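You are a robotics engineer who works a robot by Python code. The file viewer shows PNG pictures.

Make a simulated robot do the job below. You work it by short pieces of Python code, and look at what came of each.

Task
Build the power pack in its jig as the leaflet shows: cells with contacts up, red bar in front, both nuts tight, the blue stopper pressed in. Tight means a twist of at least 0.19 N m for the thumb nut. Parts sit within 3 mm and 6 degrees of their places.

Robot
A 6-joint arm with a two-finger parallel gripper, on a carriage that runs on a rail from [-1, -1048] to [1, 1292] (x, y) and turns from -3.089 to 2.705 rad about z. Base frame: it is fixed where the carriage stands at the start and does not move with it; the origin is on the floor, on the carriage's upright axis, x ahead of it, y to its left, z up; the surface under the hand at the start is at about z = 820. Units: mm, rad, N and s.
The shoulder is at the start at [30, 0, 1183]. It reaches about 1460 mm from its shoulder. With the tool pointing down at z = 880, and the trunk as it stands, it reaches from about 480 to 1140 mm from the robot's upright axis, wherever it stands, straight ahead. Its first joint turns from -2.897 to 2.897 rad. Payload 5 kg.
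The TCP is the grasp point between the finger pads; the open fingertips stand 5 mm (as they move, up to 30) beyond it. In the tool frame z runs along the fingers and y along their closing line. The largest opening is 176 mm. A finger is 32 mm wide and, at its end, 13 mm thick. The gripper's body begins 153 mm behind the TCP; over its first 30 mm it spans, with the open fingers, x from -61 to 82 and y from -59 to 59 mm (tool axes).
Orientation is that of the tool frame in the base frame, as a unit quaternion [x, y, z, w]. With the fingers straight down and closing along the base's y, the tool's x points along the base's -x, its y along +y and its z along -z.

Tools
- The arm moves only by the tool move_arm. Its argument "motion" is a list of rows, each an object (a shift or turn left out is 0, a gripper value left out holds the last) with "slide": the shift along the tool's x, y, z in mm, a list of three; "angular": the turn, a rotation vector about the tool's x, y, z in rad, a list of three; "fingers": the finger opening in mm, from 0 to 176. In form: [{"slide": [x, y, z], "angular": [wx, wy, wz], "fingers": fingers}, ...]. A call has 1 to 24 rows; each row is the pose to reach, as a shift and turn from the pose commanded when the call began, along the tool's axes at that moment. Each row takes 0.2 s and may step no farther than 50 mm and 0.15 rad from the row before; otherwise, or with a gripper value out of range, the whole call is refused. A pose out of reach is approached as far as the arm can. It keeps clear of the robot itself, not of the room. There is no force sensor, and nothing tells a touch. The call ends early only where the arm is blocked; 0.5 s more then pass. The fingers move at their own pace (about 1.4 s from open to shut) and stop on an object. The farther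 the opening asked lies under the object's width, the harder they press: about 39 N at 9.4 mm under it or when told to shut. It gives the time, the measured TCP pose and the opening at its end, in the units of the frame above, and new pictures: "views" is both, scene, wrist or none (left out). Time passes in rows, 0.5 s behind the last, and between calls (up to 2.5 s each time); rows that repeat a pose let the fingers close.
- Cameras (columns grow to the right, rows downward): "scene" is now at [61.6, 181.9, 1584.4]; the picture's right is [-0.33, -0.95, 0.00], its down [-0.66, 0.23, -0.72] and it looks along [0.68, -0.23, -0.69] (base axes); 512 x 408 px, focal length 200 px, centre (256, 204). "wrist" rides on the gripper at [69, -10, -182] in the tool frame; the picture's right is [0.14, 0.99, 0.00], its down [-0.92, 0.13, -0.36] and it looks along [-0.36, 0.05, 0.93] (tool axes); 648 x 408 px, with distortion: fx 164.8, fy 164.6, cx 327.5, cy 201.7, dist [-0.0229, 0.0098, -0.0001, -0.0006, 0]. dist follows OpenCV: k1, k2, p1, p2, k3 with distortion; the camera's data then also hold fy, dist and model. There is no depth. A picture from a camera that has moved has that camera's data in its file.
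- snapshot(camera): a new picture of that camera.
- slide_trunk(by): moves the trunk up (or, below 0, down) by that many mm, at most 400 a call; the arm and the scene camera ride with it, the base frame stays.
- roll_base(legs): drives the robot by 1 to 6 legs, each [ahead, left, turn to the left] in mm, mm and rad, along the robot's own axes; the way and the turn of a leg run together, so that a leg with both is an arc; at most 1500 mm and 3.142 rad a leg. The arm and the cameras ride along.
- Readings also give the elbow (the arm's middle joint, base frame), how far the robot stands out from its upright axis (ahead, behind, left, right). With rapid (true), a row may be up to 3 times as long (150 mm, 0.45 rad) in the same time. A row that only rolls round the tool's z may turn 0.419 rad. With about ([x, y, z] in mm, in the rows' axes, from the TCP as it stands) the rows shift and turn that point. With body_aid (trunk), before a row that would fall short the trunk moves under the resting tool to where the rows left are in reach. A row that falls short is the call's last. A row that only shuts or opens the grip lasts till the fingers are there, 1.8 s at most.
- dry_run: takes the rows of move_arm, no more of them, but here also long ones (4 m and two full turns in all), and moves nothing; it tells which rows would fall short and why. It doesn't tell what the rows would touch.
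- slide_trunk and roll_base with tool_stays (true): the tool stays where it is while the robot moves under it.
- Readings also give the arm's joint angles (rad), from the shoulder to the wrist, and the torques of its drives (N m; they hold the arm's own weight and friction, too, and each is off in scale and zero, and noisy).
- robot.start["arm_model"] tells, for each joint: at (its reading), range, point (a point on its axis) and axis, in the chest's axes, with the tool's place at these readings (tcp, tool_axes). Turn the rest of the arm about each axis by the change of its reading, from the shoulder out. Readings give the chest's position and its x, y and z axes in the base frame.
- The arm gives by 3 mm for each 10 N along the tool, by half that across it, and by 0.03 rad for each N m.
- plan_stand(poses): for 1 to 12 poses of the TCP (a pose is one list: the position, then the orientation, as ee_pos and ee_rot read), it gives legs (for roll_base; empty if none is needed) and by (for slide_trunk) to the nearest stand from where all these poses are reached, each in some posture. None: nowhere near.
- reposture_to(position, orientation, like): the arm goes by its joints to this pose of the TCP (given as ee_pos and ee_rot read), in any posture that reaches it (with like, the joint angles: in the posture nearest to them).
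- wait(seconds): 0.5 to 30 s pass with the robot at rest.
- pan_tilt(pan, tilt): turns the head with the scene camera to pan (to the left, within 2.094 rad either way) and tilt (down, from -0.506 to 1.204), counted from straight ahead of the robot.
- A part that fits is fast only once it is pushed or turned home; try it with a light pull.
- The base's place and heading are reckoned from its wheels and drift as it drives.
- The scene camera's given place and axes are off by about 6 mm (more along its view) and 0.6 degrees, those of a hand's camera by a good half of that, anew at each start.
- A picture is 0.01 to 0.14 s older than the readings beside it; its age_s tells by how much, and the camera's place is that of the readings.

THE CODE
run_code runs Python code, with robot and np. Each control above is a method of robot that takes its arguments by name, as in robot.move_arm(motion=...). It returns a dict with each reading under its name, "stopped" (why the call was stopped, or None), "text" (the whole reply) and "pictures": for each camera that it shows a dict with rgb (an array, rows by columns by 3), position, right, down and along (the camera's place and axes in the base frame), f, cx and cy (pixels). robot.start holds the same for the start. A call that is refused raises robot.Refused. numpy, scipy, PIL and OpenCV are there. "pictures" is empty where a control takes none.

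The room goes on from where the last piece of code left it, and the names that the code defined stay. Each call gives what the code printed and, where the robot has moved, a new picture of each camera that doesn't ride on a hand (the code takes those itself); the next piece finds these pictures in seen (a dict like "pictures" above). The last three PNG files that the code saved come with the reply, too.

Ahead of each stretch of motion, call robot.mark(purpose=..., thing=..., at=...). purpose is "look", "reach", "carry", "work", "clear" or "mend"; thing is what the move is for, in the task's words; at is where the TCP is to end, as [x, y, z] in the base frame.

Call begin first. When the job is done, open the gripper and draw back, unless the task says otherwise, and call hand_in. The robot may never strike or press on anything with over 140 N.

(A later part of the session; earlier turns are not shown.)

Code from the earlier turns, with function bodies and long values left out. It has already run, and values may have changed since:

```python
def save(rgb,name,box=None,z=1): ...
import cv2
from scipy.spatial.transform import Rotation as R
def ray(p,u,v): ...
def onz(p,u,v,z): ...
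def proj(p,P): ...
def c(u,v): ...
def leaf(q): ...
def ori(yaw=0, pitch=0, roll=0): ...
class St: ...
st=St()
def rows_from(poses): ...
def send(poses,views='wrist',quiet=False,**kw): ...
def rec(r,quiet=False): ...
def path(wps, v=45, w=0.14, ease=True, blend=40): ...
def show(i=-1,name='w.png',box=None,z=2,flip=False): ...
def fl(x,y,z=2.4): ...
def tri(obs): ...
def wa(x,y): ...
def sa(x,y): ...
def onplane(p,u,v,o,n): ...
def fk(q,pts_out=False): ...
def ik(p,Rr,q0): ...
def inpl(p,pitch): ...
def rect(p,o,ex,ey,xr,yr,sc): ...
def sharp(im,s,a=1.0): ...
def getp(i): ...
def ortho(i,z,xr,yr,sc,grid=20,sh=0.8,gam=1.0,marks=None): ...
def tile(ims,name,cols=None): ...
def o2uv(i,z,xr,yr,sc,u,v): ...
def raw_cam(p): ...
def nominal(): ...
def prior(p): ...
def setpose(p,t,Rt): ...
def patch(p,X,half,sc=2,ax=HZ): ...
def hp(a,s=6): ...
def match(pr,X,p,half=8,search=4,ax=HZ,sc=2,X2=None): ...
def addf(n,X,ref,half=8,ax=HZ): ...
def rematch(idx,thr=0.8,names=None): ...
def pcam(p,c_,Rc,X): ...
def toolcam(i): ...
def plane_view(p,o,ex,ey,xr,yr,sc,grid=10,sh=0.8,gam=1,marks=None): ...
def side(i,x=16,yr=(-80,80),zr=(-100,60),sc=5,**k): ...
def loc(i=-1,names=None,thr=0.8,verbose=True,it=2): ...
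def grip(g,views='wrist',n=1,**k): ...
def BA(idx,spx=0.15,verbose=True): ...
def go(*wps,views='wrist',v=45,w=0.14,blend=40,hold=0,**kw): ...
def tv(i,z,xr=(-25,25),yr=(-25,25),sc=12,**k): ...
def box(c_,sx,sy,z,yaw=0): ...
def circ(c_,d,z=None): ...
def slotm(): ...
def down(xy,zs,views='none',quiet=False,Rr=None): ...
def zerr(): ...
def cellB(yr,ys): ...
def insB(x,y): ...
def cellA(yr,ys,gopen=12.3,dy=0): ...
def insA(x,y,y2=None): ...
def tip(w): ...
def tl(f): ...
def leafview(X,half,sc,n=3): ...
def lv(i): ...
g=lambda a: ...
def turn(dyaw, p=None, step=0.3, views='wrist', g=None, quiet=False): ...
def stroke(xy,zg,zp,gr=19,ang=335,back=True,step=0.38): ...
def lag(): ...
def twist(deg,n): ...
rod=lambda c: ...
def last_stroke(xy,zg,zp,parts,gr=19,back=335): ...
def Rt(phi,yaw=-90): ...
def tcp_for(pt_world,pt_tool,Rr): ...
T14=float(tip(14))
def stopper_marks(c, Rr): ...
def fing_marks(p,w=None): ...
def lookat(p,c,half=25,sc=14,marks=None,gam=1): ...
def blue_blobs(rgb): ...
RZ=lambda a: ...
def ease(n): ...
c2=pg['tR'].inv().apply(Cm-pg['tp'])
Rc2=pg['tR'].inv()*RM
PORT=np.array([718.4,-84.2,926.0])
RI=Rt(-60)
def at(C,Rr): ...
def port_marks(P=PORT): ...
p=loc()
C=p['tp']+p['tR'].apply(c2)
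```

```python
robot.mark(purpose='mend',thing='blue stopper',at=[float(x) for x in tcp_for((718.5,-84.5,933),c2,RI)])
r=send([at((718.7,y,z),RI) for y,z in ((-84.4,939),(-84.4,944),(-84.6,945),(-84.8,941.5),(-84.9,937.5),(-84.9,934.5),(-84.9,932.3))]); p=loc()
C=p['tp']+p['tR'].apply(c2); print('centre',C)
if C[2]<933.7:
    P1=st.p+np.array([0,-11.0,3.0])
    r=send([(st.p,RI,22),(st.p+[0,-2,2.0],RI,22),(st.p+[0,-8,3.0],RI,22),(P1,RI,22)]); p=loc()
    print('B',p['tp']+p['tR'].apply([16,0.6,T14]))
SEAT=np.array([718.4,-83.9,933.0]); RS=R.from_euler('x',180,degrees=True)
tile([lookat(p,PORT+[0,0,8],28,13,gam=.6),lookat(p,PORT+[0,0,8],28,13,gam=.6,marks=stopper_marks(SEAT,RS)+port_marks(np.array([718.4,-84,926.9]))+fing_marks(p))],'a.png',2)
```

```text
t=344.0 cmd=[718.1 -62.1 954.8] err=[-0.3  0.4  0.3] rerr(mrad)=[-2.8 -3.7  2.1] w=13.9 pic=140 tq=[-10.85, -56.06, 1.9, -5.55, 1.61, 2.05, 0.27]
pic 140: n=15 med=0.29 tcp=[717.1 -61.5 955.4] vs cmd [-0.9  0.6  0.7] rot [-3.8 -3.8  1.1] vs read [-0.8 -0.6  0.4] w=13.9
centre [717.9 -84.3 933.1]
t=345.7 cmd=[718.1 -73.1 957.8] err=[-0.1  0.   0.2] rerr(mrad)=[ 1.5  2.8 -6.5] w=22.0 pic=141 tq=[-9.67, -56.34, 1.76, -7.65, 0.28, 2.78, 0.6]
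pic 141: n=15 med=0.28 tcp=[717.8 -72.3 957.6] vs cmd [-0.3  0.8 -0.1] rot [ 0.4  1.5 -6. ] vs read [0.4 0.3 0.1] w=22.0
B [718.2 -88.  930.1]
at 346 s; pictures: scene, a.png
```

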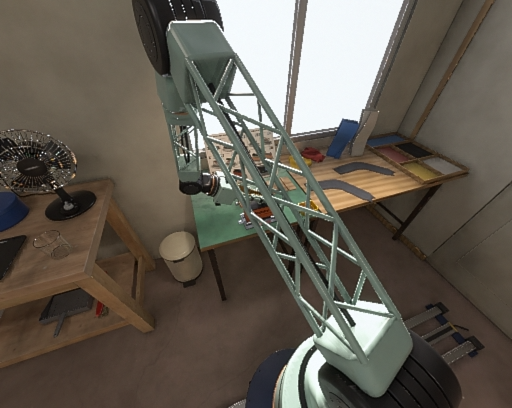

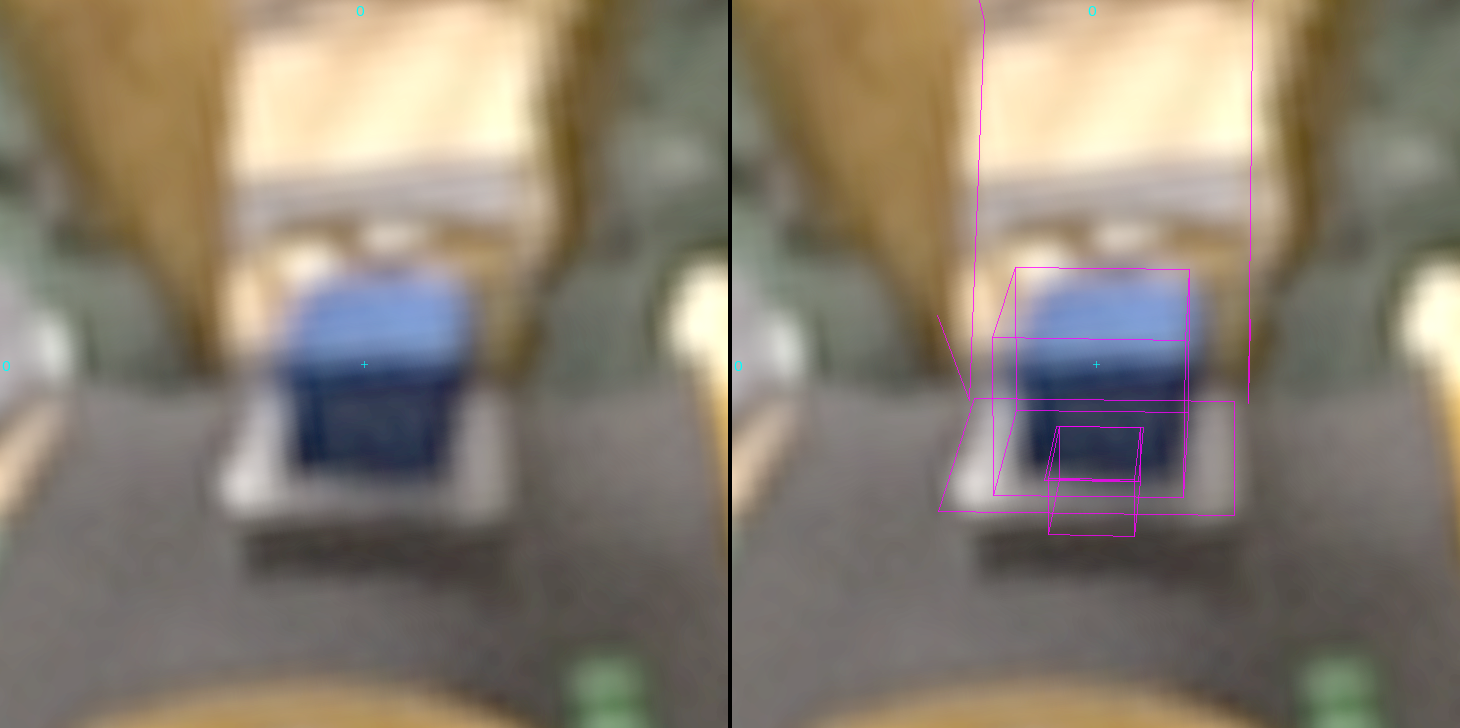

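```python
robot.mark(purpose='work',thing='blue stopper',at=[718.1,-73.1,957])
r=grip(3); p=loc(); pg3=p; z0=p['tp'][2]; P0=st.p.copy()
r=send([(P0+[0,-0.22*d,-d],RI,None) for d in (2.5,5.5,8.5,10.5)]); p=loc()
print('sunk',z0-p['tp'][2],'B',p['tp']+p['tR'].apply([16,0.6,T14]))
tile([lookat(pg3,PORT+[0,0,8],28,13,gam=.6),lookat(p,PORT+[0,0,8],28,13,gam=.6),tv(len(st.pics)-2,24,xr=(-15,35),gam=.6),tv(-1,24,xr=(-15,35),gam=.6)],'a.png',2)
```

```text
t=346.5 cmd=[718.1 -73.1 957.8] err=[-0.4 -0.3  0.1] rerr(mrad)=[0.3 3.3 3. ] w=13.8 pic=142 tq=[-9.24, -57.63, 1.57, -7.59, -0.09, 2.55, 0.55]
pic 142: n=16 med=0.21 tcp=[717.3 -72.5 957.6] vs cmd [-0.7  0.6 -0.2] rot [-0.3  1.4  2.5] vs read [ 0.5  0.4 -0.1] w=13.8
t=347.5 cmd=[718.1 -75.4 947.3] err=[-0.6  2.2 10.2] rerr(mrad)=[-11.1  -1.7   2.6] w=13.8 pic=143 tq=[-7.34, -38.85, 2.0, -4.95, 2.36, -5.19, 0.53]
pic 143: n=14 med=0.21 tcp=[717.2 -72.6 957.1] vs cmd [-0.9  2.9  9.8] rot [-10.5  -2.3   1.5] vs read [-0.4  0.6  0.2] w=13.8
sunk 0.5082182812215024 B [717.9 -88.5 929.7]
at 348 s; pictures: scene, a.png
```

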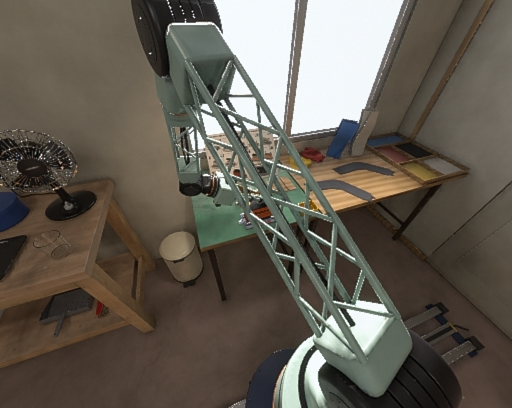

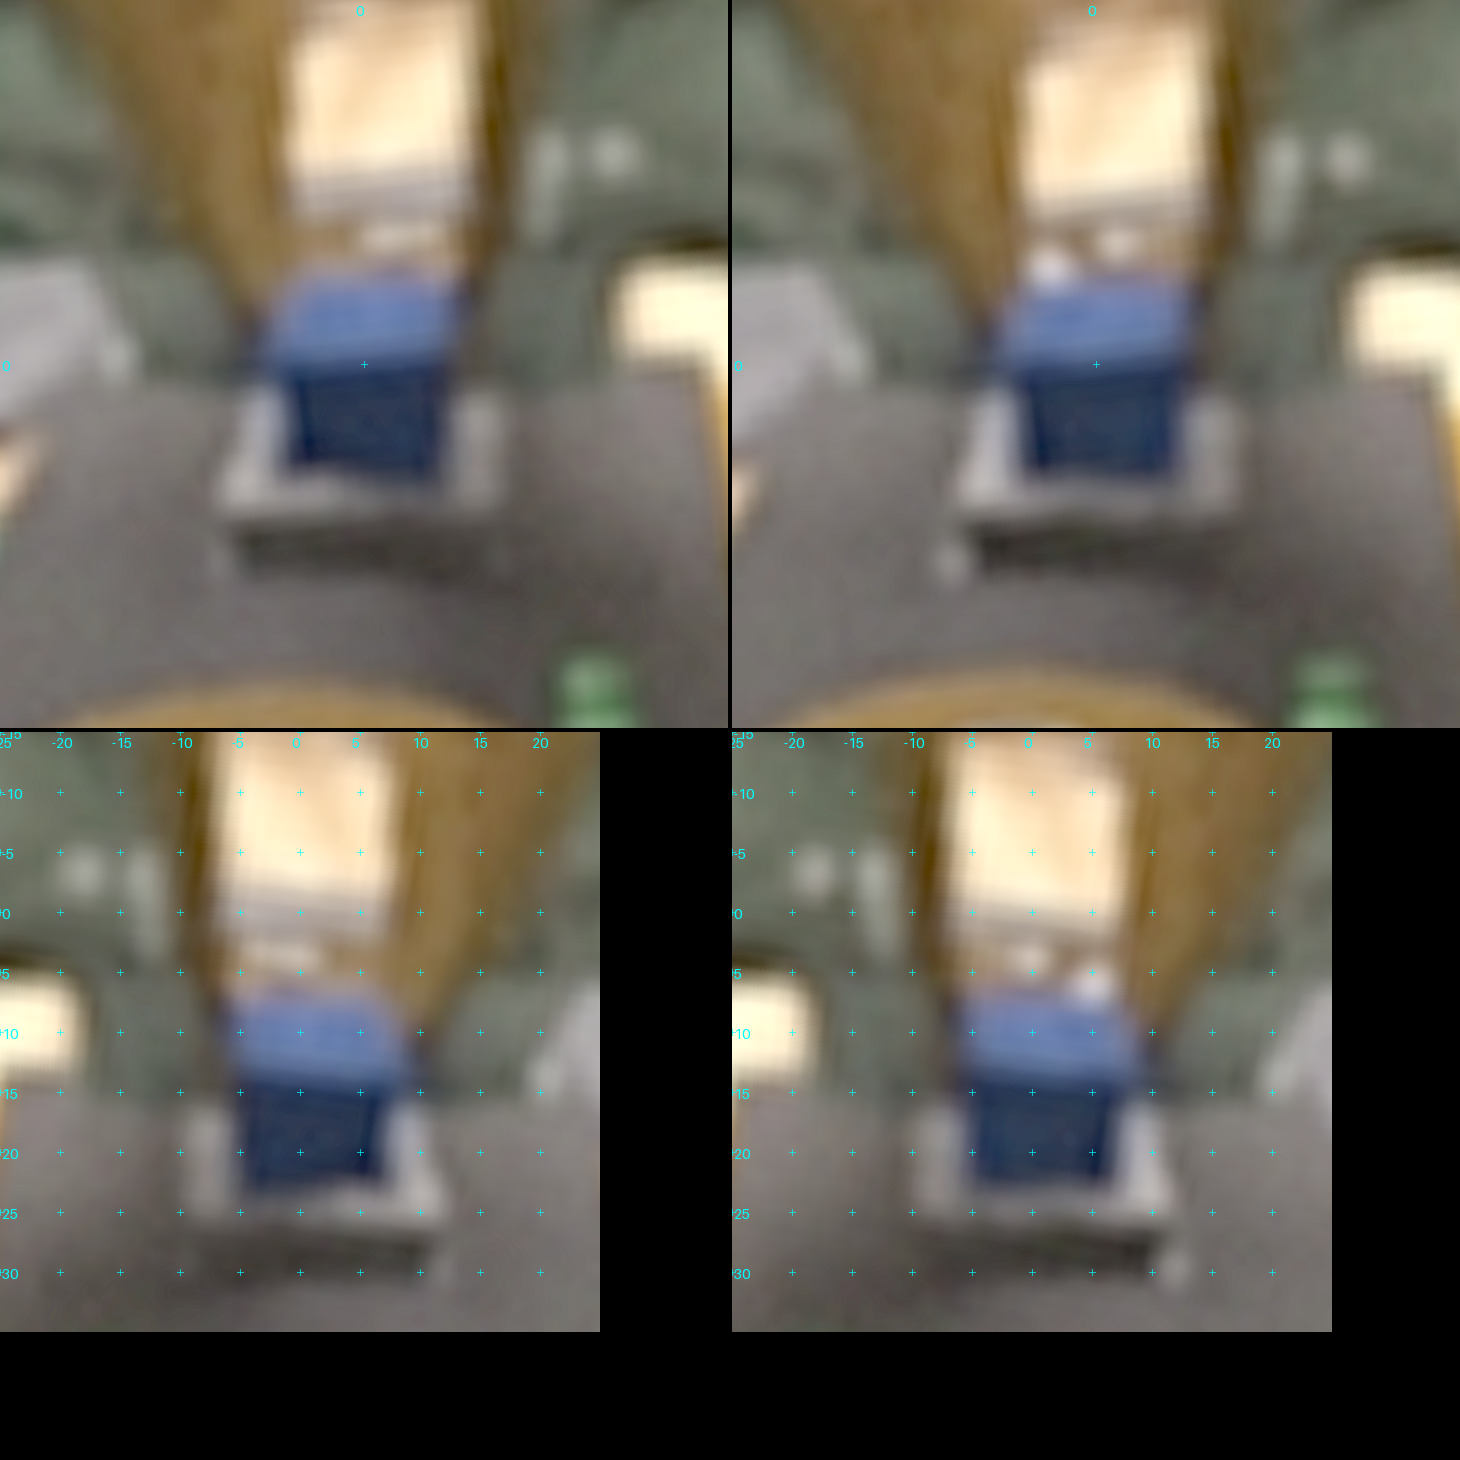

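```python
r=send([(P0+[0,-0.22*d,-d],RI,None) for d in (8,5.5,3.2,1.5,0.5)]); p=loc(); print('dz',p['tp'][2]-z0,'cmd',st.p[2]-P0[2])
r=send([(P0+[0,0,d],RI,None) for d in (0.3,1.0)]); p=loc(); print('dz',p['tp'][2]-z0,'cmd',st.p[2]-P0[2])
n=len(st.pics)
tile([lookat(st.pics[i],PORT+[0,0,8],22,14,gam=.6) for i in (142,n-2,n-1)],'a.png',3)
```

```text
t=348.7 cmd=[718.1 -73.2 957.3] err=[-0.5 -0.2  0.4] rerr(mrad)=[-4.8  0.7  1.2] w=13.8 pic=144 tq=[-11.08, -56.75, 2.11, -9.07, 0.27, 2.43, 0.41]
pic 144: n=15 med=0.31 tcp=[717.4 -72.5 957.4] vs cmd [-0.7  0.7  0.2] rot [-5.2  0.2  0.8] vs read [-0.6  0.5 -0.5] w=13.8
dz -0.17487457862330302 cmd -0.5
t=349.2 cmd=[718.1 -73.1 958.8] err=[-0.4 -0.1 -1.1] rerr(mrad)=[-0.9  2.1  3.7] w=13.8 pic=145 tq=[-8.37, -59.32, 1.89, -6.39, -0.11, 3.6, 0.53]
pic 145: n=15 med=0.25 tcp=[717.5 -72.4 957.5] vs cmd [-0.6  0.8 -1.3] rot [-2.   0.3  1.9] vs read [-0.1  0.1 -0.4] w=13.8
dz -0.14568857367146393 cmd 1.0
at 349 s; pictures: scene, a.png
```

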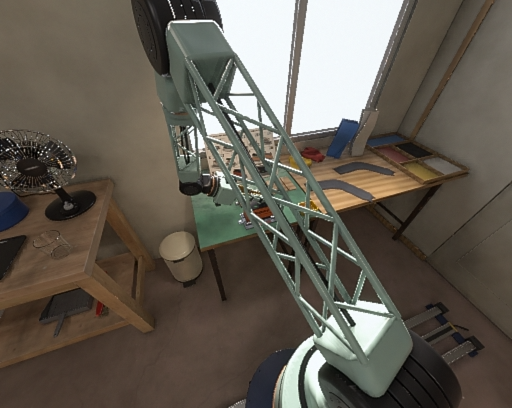

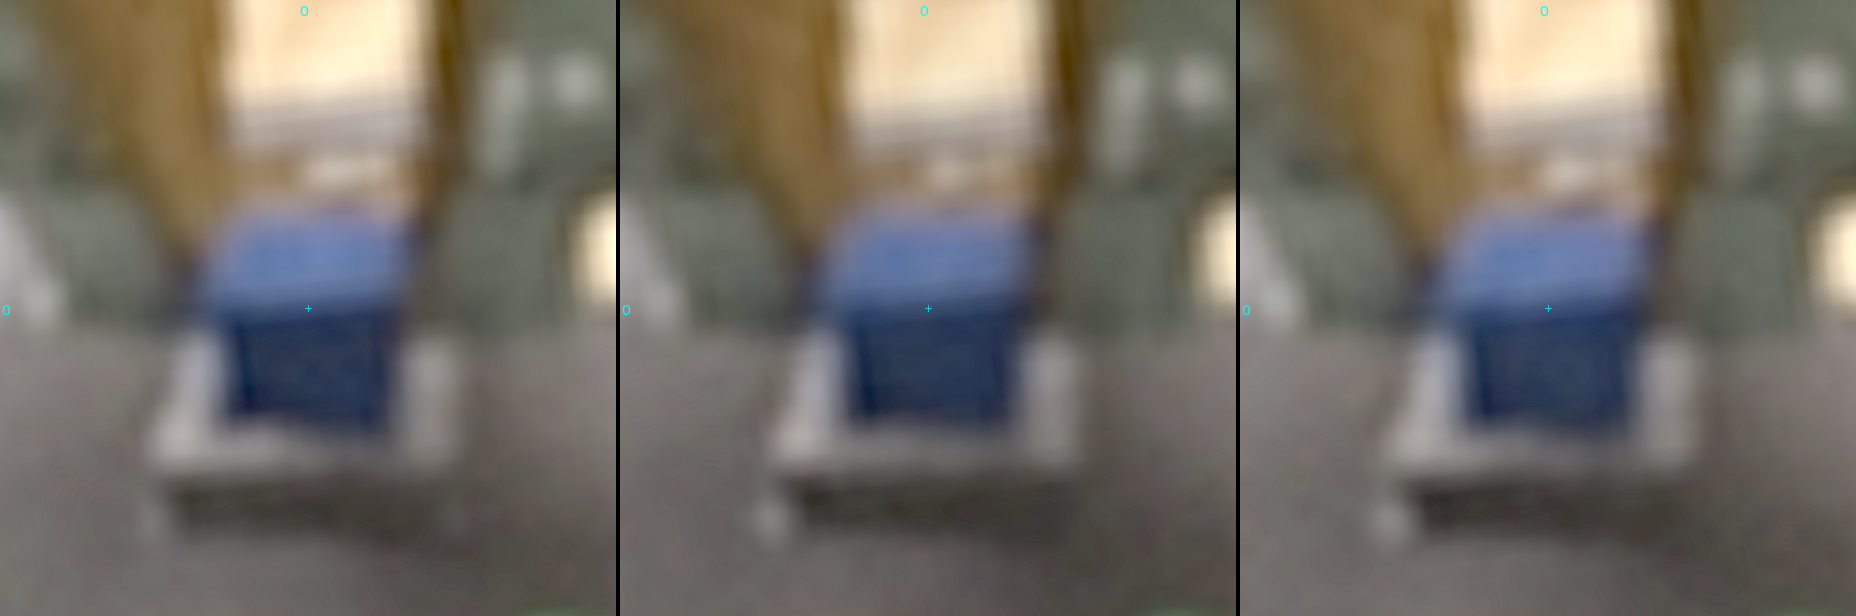

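```python
for k in range(2):
    r=robot.wait(seconds=0.5); print(r['ee_pos'],r['joint torques'])
s=robot.snapshot(camera='wrist')['pictures']['wrist']
a=st.pics[-1]['rgb'].astype(np.float32).mean(2); b=s['rgb'].astype(np.float32).mean(2)
print(cv2.phaseCorrelate(a[40:170,220:440],b[40:170,220:440]))
```

```text
[717.8, -73.2, 957.7] [-9.32, -59.5, 2.17, -6.94, -0.07, 3.78, 0.57]
[717.8, -73.3, 957.8] [-8.79, -60.25, 1.14, -7.25, -0.19, 3.99, 0.42]
((0.40803923993317426, 0.5422716669018399), 0.9955228134594827)
at 350 s; pictures: scene
```

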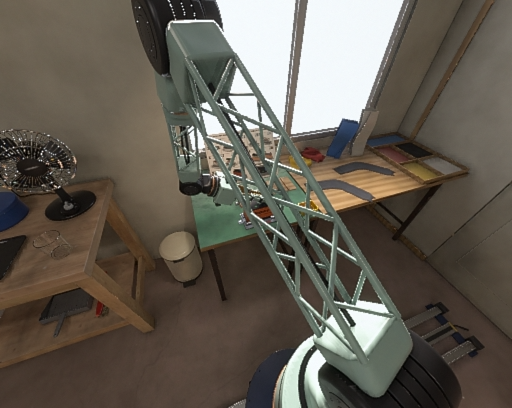

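```python
s=robot.snapshot(camera='wrist'); print(s['text'][:600])
b=s['pictures']['wrist']['rgb'].astype(np.float32).mean(2)
sh=cv2.phaseCorrelate(a[60:170,260:400].copy(),b[60:170,260:400].copy()); print(sh, cv2.phaseCorrelate(a[60:170,260:400].copy(),a[60:170,260:400].copy()))
W=np.eye(2,3,dtype=np.float32); cc,W=cv2.findTransformECC(a[90:175,290:370],b[90:175,290:370],W,cv2.MOTION_TRANSLATION); print(cc,W[:,2].tolist())
if np.abs(W[:,2]).max()<0.3:
    robot.mark(purpose='clear',thing='blue stopper',at=[718,-50,1040])
    r=send([(P0+[0,0,-0.6],RI,None),(P0+[0,0,-0.6],RI,32)]); p=loc(); irel=len(st.pics)-1
    pp=[(st.p+[0,1,4],RI,None),(st.p+[0,3,12],RI,None)]
    keep=st.p.copy(); st.p=pp[-1][0]
    pp+=path([(keep+[0,10,45],Rt(-55),50),(np.array([718,-45,1045.]),Rt(-15),None)],v=22,w=0.1,blend=15); st.p=keep
    r=send(pp); p=loc()
    tile([lookat(st.pics[irel],PORT+[0,0,8],22,14,gam=.6),lookat(p,PORT+[0,0,8],22,14,gam=.6),lookat(p,PORT+[0,0,8],22,14,gam=.6,marks=stopper_marks(SEAT,RS)+port_marks(np.array([718.4,-84,926.9])))],'a.png',3)
    ortho(-1,930,(660,780),(-165,40),7,grid=10).save('b.png'); show(-1,'c.png',z=2,flip=True)
```

```text
taken
((-0.1977792436106398, -0.011216532807623025), 1.0020983152919345) ((-5.942837333350326e-10, -2.1316282072803006e-14), 1.0000000001812193)
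0.9968184038871251 [-0.16346409916877747, -0.03640752285718918]
t=351.2 cmd=[718.1 -73.1 957.2] err=[ 0.1  0.5 -1.6] rerr(mrad)=[-0.9  2.1  3.7] w=31.8 pic=146 tq=[-9.32, -57.26, 1.42, -5.82, 0.2, 2.69, 0.58]
pic 146: n=14 med=0.32 tcp=[717.9 -72.5 955.9] vs cmd [-0.2  0.7 -1.3] rot [-2.9  0.3  2.2] vs read [-0.6 -0.5  0.9] w=31.8
t=354.0 cmd=[ 718.  -45. 1045.] err=[0.4 0.7 0.3] rerr(mrad)=[-2.2 -7.9  5.3] w=49.6 pic=147 tq=[-8.79, -48.69, 1.03, -13.23, 0.69, 0.45, 0.5]
pic 147: n=24 med=0.15 tcp=[ 717.7  -44.1 1044.9] vs cmd [-0.3  0.9 -0.1] rot [-1.  -7.5  3.2] vs read [-0.4 -0.1 -0.3] w=49.6
at 354 s; pictures: scene, a.png, b.png, c.png
```

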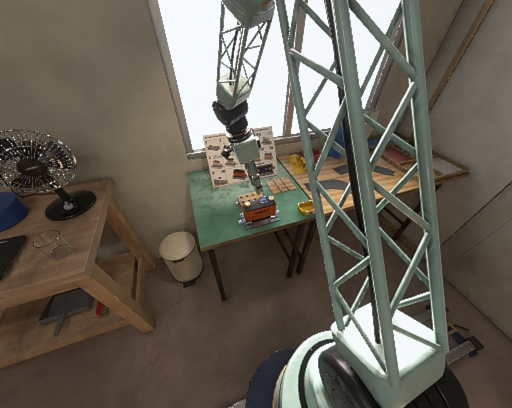

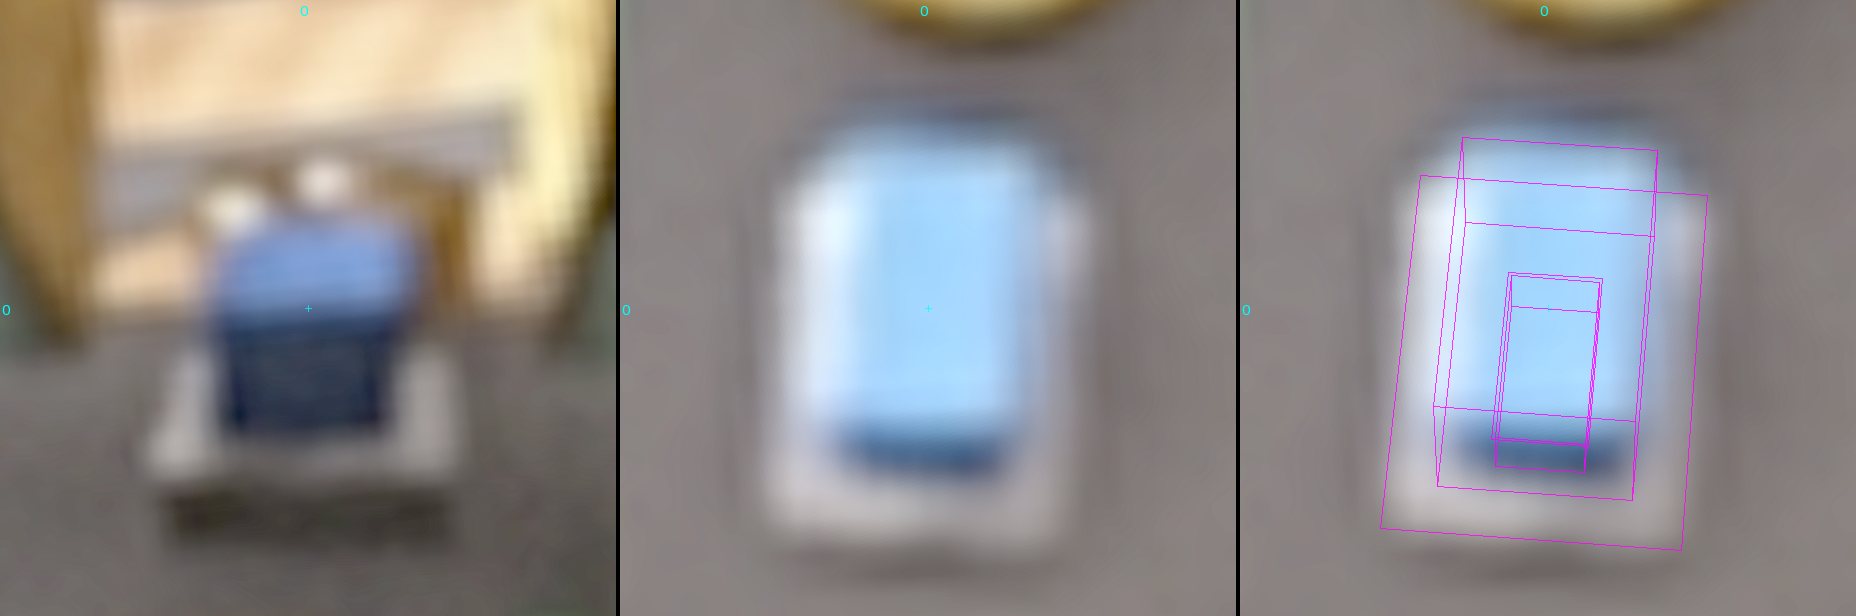

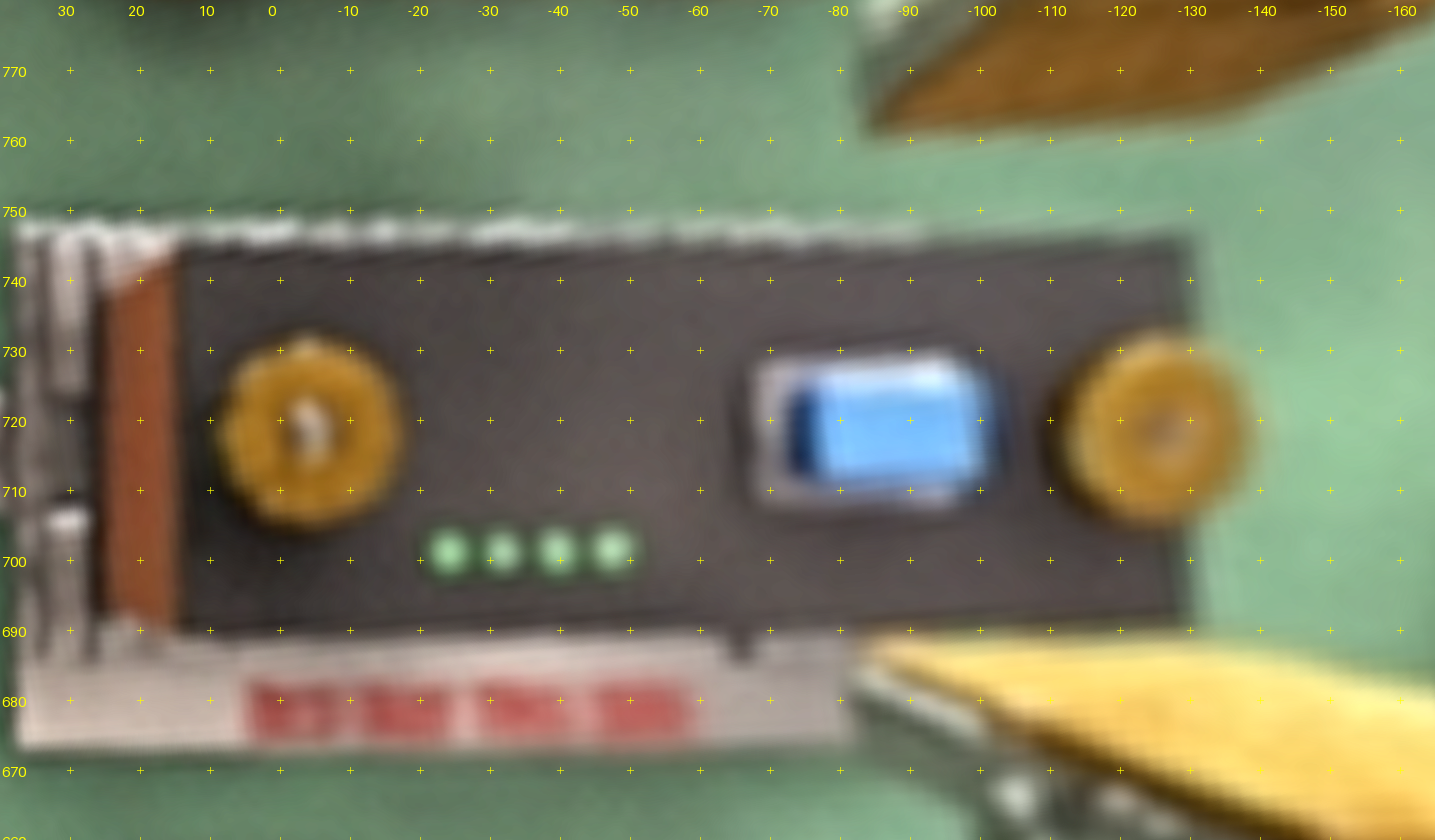

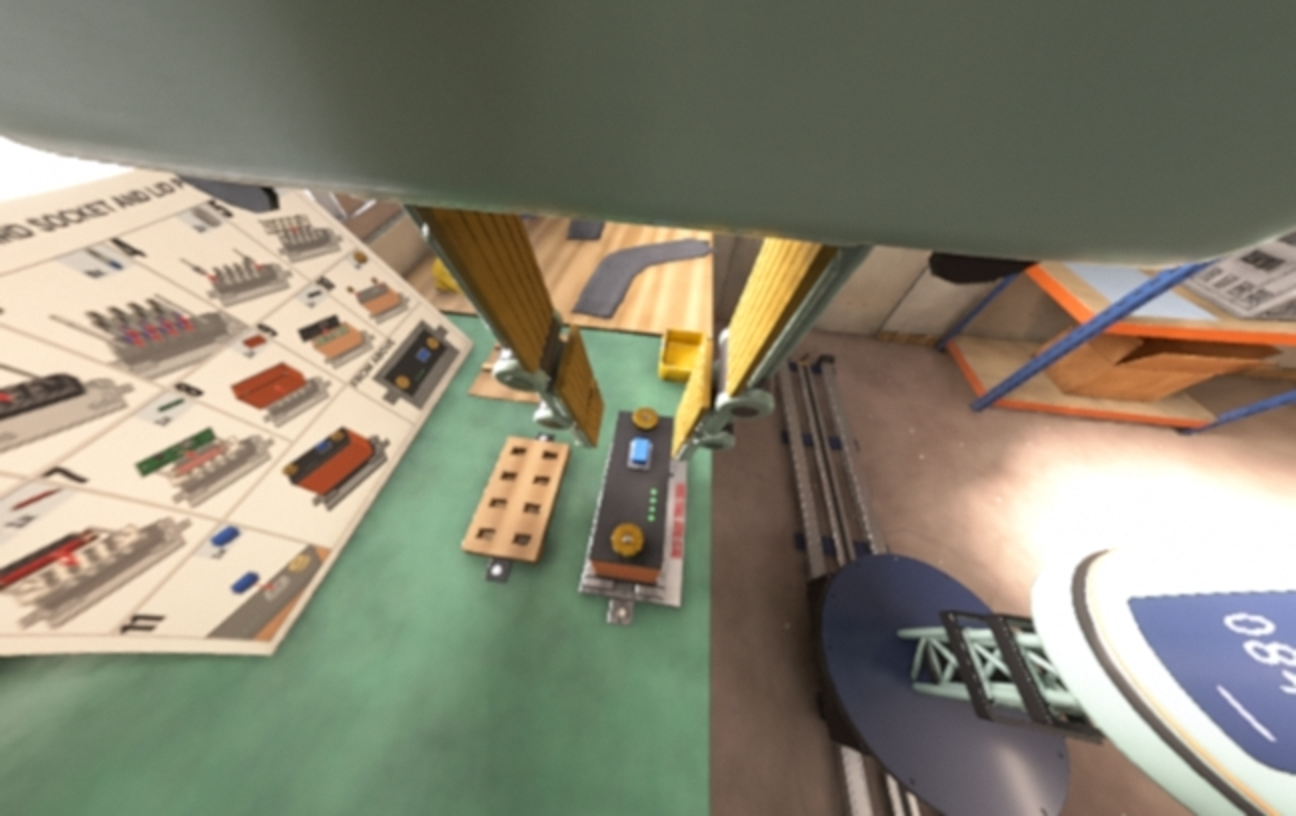

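```python
robot.mark(purpose='clear',thing='power pack',at=[690,-35,1120])
r=go(((690,-35,1120),Rt(0),80),v=25,w=0.1); p=loc()
tile([ortho(-1,930,(660,780),(-165,40),5,grid=20)],'a.png')
```

```text
t=355.5 cmd=[ 690.  -35. 1120.] err=[1. 0. 2.] rerr(mrad)=[1.4 1.4 2.8] w=79.5 pic=148 tq=[-8.6, -42.28, 1.26, -15.29, 1.29, 0.25, 0.58]
pic 148: n=21 med=0.14 tcp=[ 690.8  -34.  1121.6] vs cmd [0.8 1.  1.6] rot [0.9 3.1 2.3] vs read [-0.3  0.3 -0.2] w=79.5
at 356 s; pictures: scene, a.png
```

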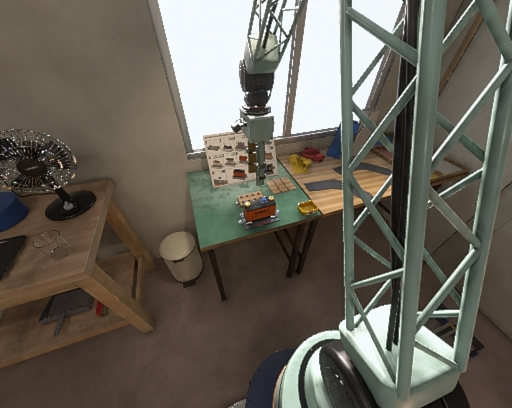

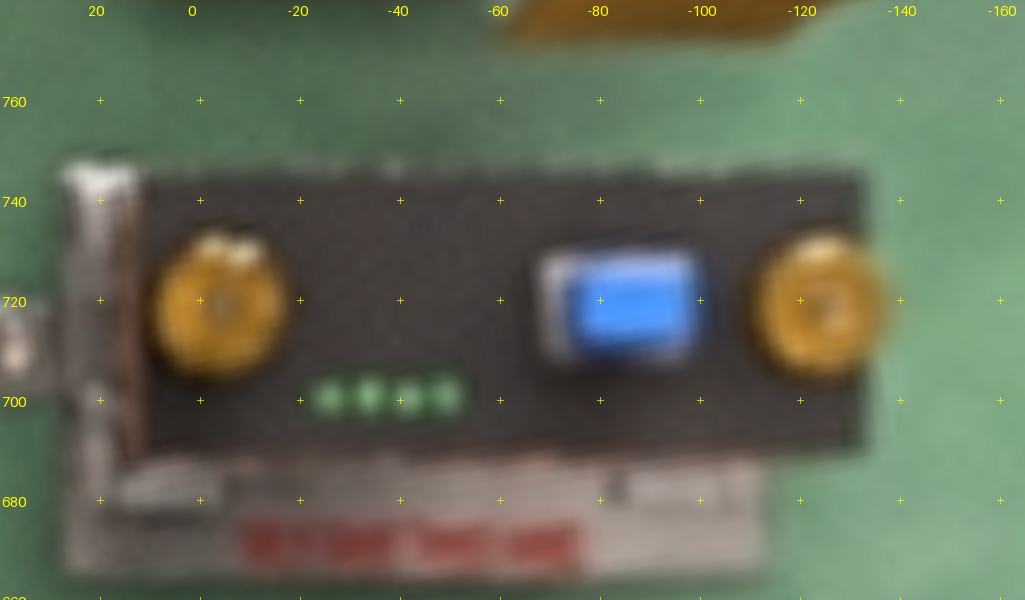

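Request:
hand_in()

```text
Handed in.
```

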